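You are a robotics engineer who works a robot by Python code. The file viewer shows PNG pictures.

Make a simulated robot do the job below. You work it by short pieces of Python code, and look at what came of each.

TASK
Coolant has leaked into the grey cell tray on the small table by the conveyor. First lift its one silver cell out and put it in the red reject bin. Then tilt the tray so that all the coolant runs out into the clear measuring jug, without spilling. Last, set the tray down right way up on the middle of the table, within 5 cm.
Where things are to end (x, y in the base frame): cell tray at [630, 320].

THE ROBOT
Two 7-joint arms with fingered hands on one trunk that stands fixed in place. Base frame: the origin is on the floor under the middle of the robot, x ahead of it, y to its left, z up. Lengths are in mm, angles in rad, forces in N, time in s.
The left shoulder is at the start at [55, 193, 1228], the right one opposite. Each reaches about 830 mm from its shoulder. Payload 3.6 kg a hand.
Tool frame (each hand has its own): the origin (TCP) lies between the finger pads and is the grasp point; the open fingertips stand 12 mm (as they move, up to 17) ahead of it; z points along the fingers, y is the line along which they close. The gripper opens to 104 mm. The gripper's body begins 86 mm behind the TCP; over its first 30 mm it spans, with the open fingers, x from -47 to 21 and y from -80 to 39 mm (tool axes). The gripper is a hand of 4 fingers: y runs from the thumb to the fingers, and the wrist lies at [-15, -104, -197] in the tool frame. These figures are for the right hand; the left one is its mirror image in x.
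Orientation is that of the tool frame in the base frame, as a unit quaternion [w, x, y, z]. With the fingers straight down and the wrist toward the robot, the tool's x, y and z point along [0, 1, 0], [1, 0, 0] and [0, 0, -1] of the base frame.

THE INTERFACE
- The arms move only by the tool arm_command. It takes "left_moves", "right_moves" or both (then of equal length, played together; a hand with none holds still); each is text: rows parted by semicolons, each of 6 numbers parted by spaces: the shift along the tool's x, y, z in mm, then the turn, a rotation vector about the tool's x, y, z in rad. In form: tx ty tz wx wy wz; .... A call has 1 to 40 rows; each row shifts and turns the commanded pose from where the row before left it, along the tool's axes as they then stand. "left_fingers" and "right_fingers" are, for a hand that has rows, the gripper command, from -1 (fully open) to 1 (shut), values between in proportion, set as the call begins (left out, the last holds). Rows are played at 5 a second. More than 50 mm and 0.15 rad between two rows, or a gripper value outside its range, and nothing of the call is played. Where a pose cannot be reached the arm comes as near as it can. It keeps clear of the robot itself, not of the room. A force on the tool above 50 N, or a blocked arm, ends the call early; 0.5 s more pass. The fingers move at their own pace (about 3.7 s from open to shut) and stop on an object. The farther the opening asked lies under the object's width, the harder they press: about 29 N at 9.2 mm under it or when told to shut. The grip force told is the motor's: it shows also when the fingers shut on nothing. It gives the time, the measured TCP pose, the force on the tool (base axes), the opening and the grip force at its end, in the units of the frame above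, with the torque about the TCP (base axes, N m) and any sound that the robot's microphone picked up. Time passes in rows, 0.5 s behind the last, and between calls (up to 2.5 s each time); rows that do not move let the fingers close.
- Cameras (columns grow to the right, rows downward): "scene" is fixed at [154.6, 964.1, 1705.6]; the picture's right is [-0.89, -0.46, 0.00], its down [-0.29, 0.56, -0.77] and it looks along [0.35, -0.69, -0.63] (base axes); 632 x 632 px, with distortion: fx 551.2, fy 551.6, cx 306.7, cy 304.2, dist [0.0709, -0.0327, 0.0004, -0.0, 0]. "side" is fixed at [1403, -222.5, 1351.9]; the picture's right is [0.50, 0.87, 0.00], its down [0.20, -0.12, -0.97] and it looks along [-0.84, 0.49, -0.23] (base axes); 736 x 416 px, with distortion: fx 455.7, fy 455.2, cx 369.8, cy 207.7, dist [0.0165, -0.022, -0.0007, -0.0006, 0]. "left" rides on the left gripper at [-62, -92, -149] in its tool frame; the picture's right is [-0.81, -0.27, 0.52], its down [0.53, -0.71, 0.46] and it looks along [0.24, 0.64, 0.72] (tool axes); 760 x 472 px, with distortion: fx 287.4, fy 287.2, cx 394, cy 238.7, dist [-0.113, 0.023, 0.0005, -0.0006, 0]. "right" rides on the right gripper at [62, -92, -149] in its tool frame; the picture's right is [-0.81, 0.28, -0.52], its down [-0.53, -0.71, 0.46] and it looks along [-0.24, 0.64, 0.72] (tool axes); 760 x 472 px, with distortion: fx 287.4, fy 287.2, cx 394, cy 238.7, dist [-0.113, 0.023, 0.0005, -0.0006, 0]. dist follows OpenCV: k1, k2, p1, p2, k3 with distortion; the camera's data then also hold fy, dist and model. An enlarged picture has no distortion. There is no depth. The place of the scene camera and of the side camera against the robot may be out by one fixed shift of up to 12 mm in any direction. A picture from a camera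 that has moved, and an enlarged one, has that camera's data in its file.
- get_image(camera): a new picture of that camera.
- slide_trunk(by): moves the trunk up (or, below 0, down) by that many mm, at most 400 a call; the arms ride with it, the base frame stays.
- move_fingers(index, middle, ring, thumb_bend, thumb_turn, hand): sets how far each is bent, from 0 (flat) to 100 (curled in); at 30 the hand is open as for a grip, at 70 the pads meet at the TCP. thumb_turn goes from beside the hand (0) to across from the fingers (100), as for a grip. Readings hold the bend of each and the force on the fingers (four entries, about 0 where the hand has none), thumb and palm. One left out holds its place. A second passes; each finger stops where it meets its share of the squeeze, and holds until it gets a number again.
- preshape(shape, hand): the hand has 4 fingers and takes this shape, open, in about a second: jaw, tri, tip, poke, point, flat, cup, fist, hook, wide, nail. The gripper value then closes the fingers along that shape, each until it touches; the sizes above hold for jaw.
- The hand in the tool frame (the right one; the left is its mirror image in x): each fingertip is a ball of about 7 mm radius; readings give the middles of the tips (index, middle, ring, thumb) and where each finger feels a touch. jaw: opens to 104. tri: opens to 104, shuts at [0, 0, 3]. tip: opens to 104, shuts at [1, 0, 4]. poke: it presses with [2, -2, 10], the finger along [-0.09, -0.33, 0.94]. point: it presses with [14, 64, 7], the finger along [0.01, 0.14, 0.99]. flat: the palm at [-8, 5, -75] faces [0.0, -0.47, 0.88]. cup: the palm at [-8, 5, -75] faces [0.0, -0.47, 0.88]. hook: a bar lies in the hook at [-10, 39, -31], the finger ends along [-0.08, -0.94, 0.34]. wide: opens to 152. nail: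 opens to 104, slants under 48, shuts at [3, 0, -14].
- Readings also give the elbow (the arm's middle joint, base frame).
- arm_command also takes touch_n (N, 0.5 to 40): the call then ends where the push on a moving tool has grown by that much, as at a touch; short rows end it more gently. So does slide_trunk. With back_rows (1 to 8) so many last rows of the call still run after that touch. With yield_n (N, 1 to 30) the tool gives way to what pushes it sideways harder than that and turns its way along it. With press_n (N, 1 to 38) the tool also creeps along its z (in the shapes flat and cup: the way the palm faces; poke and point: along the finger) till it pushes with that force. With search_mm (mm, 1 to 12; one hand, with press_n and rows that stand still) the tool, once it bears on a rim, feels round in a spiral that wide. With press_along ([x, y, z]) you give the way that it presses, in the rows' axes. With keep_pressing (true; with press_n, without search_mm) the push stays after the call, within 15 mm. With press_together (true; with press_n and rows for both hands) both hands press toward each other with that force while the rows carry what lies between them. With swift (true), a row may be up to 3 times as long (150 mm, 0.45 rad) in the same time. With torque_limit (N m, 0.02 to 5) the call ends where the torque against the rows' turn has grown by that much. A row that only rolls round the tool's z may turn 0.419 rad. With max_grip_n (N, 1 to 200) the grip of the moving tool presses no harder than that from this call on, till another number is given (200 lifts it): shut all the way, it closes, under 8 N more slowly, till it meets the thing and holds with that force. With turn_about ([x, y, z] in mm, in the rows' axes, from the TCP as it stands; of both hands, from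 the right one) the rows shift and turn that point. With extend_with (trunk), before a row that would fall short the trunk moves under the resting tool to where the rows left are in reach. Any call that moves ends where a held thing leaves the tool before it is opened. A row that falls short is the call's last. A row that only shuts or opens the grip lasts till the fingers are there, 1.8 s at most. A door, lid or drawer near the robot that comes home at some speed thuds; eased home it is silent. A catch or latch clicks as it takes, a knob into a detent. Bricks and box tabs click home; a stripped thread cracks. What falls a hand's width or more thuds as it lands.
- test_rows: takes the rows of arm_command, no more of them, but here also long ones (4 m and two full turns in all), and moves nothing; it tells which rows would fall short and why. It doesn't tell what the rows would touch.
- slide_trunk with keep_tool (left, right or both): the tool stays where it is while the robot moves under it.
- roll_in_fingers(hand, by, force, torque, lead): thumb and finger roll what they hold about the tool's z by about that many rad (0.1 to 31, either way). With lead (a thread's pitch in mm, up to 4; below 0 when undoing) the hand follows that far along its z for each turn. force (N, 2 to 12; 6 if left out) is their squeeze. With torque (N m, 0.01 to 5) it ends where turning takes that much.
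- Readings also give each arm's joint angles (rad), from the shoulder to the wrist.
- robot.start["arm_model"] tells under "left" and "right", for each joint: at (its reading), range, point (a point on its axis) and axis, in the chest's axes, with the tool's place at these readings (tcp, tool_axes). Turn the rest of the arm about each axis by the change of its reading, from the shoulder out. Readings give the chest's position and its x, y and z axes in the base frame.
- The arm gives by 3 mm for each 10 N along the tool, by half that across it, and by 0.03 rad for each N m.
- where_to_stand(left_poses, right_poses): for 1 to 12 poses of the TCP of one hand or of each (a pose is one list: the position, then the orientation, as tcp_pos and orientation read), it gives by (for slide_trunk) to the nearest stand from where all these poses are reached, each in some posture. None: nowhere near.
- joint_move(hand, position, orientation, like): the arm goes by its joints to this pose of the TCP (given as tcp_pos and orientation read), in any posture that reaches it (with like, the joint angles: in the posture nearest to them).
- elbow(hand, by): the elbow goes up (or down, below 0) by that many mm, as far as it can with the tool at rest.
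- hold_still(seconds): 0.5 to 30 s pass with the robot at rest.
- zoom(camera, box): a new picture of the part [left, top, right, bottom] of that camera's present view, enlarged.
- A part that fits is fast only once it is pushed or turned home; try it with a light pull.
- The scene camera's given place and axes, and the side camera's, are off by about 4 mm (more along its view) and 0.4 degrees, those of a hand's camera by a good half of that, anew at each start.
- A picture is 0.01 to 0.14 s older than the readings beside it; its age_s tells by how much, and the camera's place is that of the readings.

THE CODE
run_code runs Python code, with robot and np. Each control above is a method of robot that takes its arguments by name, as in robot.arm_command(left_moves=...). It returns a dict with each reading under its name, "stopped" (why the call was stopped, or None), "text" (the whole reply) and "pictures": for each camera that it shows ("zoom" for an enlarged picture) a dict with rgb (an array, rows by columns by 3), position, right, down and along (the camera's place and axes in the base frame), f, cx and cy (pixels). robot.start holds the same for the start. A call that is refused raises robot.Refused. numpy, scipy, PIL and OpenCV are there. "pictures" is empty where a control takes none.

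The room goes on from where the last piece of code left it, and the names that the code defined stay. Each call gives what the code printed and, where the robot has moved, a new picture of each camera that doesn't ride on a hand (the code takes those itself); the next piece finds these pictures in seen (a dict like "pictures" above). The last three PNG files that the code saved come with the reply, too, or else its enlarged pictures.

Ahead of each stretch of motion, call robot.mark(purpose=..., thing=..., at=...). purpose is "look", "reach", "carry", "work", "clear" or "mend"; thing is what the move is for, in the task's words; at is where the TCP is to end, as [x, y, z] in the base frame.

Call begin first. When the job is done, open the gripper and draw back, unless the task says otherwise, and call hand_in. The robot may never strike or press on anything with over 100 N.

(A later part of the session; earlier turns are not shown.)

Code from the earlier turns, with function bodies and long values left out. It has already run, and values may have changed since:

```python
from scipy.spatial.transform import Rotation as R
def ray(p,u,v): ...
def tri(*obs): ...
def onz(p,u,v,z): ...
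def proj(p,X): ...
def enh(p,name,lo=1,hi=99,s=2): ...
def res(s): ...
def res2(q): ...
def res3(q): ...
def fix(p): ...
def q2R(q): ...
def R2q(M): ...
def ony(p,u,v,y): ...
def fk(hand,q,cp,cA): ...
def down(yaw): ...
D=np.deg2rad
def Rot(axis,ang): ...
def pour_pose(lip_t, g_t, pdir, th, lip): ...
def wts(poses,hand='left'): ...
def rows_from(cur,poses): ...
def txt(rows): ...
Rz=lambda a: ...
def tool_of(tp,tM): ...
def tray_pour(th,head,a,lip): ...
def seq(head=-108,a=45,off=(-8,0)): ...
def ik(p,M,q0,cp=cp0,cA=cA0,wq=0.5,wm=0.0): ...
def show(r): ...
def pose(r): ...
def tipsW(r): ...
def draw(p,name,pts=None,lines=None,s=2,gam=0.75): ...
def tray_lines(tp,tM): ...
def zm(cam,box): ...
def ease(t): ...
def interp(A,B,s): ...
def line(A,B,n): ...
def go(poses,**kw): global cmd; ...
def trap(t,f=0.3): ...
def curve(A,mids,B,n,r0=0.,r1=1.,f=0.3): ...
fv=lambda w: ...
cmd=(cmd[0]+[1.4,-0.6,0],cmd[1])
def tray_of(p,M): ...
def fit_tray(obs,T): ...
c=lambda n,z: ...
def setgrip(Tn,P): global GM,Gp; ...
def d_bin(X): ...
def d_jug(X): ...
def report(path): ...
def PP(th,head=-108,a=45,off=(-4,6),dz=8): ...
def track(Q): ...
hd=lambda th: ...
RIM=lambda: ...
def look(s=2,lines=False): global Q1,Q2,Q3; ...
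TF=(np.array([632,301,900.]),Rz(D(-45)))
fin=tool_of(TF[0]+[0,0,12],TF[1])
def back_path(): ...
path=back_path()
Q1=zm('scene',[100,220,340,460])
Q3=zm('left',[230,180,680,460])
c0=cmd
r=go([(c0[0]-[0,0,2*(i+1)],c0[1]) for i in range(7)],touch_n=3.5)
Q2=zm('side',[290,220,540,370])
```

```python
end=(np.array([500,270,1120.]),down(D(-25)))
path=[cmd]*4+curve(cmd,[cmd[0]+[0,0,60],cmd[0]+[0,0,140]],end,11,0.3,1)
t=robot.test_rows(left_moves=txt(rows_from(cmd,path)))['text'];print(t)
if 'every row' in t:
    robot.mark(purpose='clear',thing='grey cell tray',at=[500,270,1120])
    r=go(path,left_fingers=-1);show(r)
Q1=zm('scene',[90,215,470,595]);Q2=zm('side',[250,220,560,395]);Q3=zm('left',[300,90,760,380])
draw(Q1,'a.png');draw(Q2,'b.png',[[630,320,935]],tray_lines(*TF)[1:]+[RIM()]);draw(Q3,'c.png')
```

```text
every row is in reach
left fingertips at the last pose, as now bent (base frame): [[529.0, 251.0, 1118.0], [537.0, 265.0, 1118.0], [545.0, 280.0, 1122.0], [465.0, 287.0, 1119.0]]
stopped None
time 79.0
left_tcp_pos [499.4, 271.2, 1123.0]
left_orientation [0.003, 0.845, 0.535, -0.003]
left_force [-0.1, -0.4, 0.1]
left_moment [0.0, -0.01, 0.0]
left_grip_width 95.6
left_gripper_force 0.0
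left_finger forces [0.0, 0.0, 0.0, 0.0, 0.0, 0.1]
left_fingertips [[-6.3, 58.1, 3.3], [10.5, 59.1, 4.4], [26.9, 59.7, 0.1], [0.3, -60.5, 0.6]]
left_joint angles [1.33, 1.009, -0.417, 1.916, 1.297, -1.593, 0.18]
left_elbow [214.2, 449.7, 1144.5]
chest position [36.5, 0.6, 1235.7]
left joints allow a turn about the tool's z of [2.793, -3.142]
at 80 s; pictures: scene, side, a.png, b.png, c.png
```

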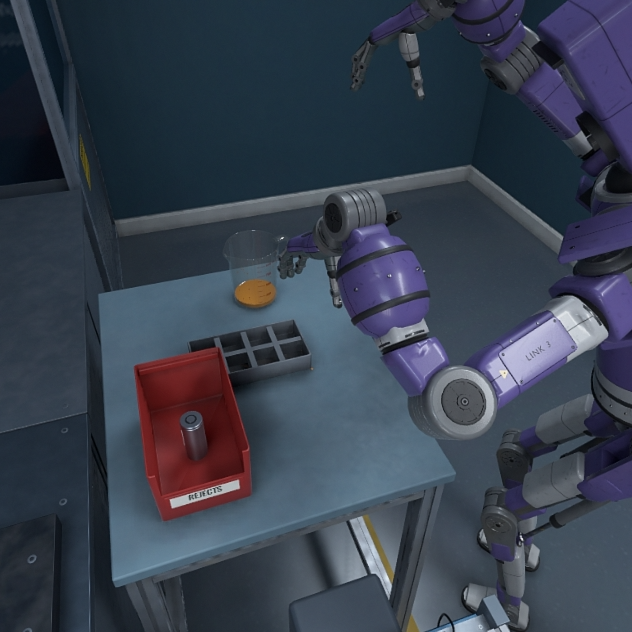

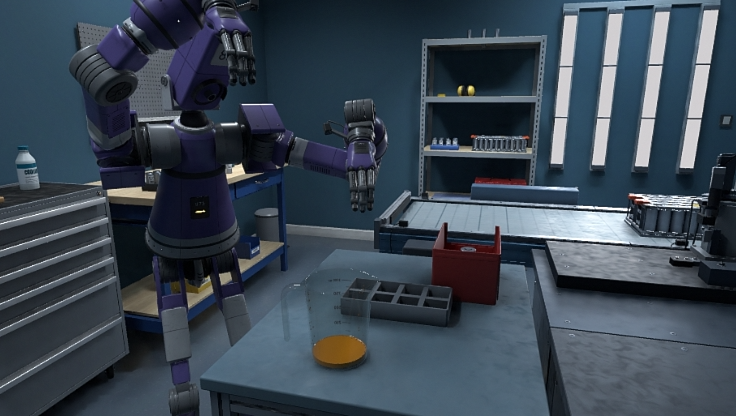

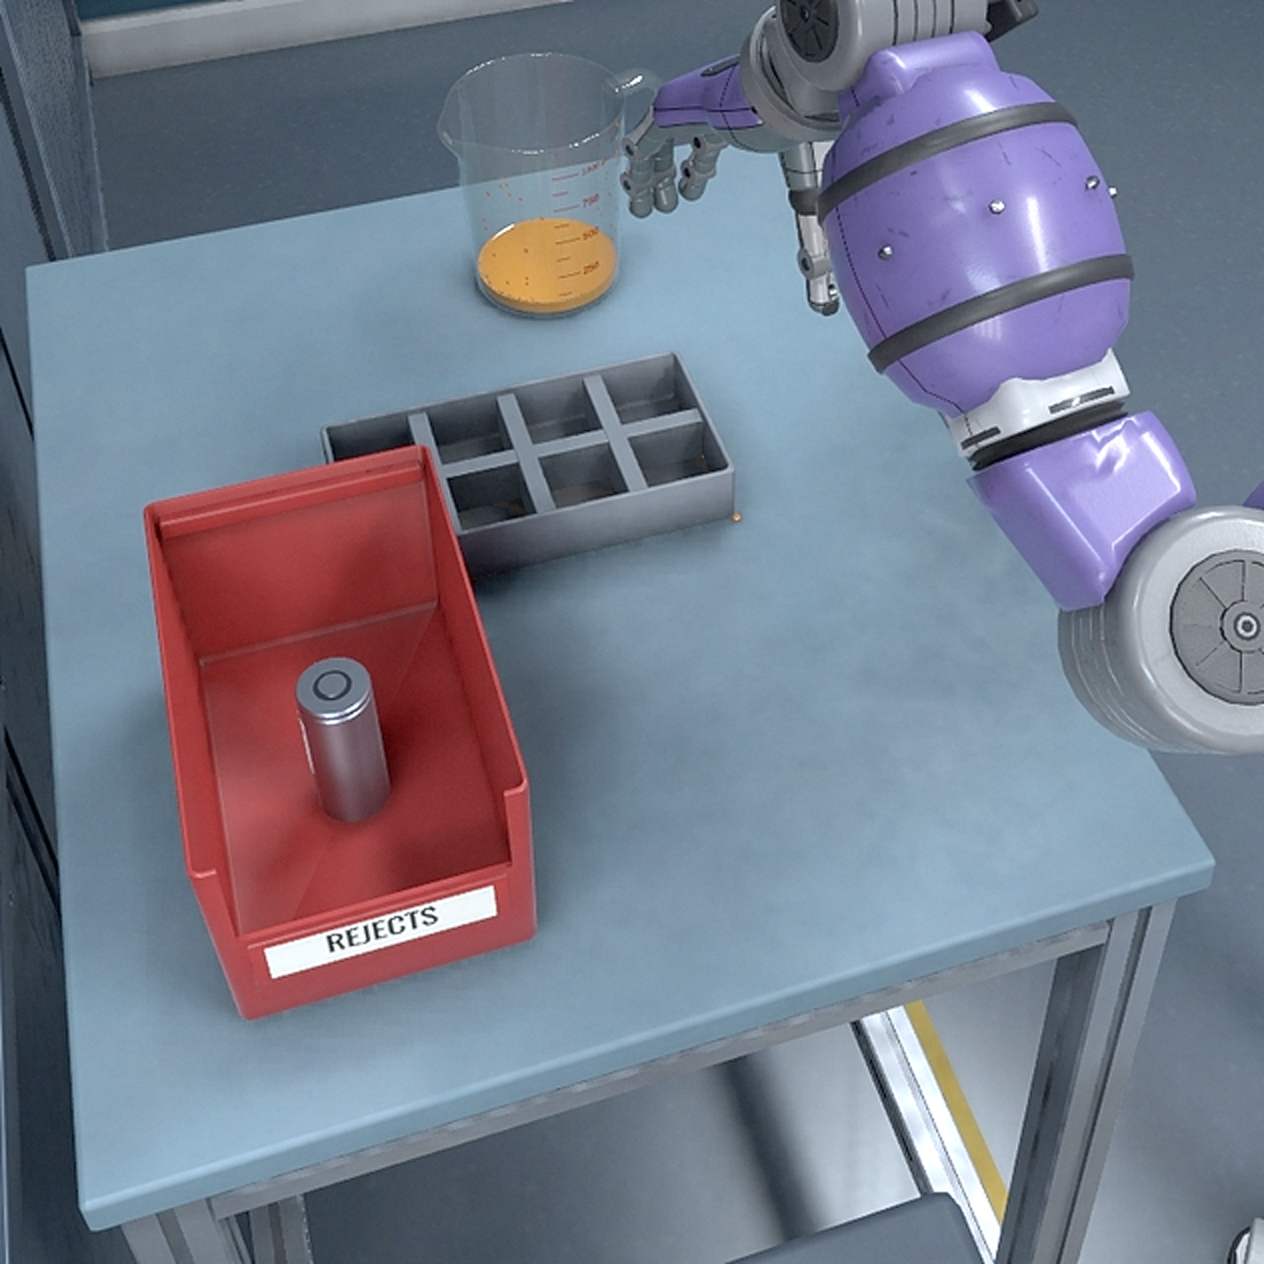

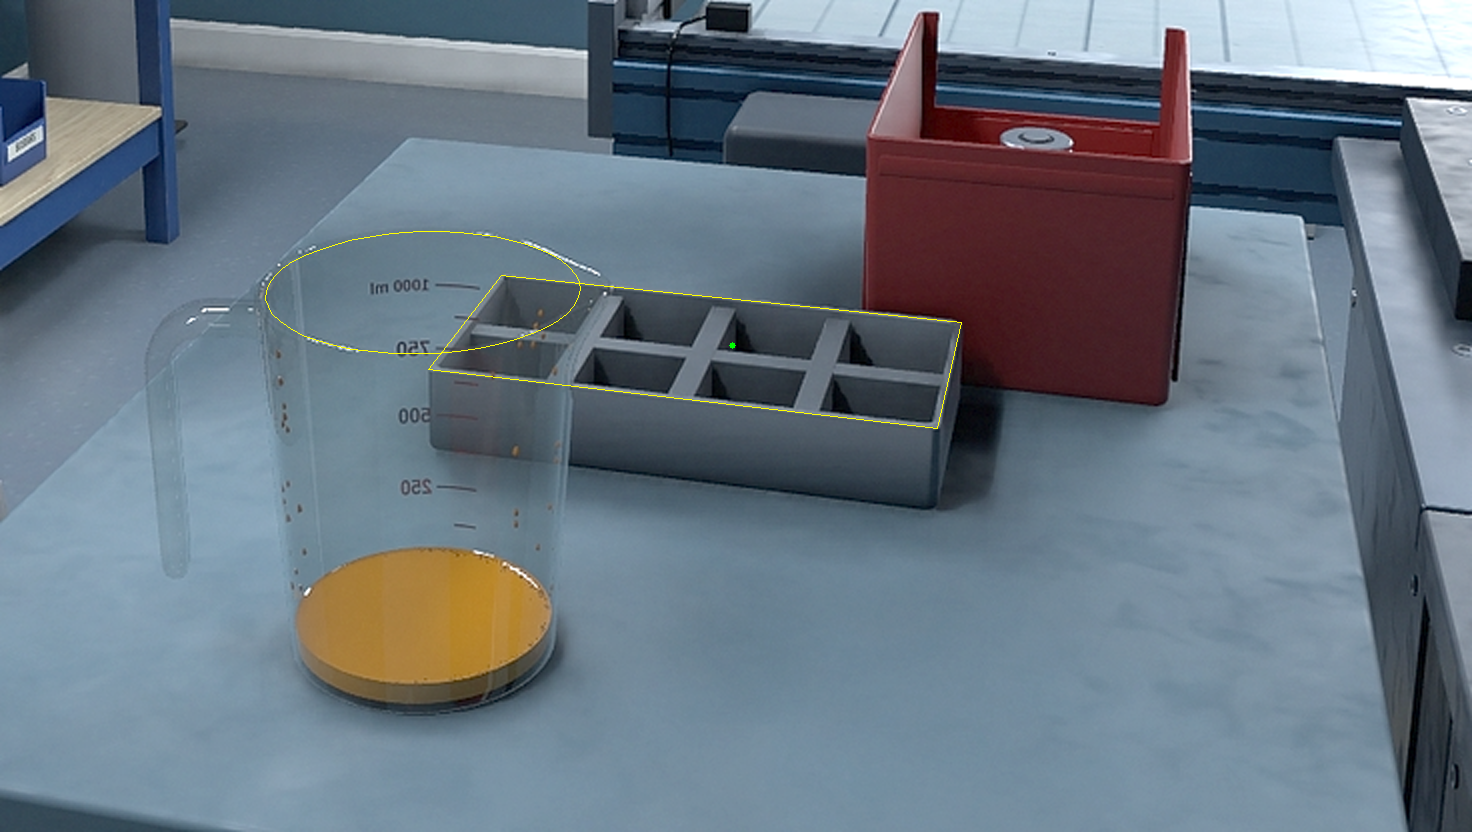

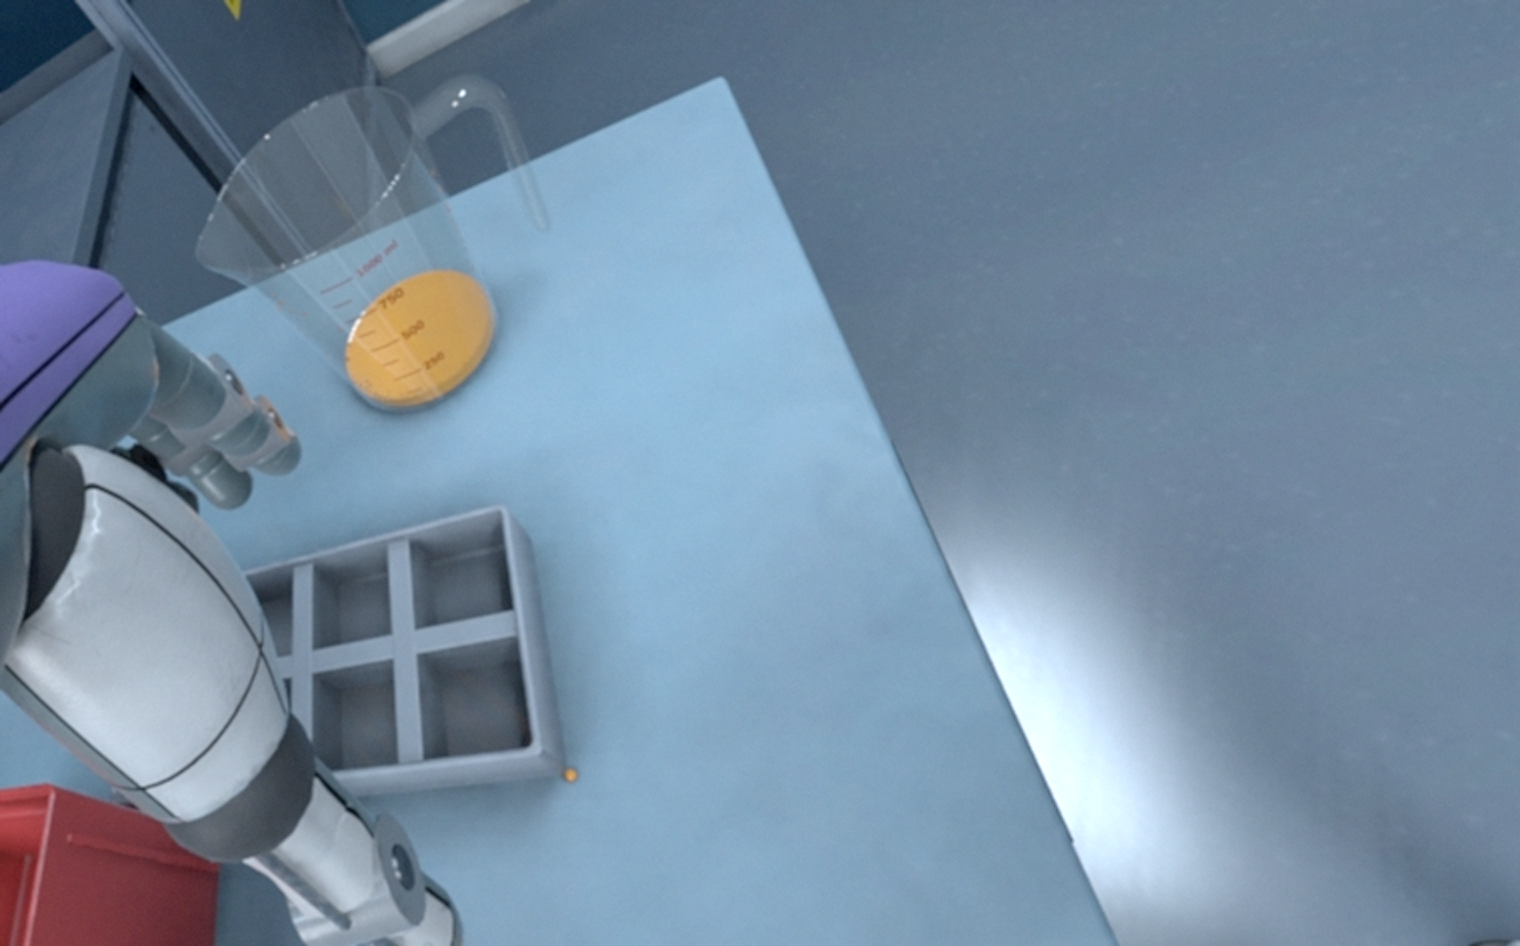

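Request:
hand_in()

```text
Handed in.
```

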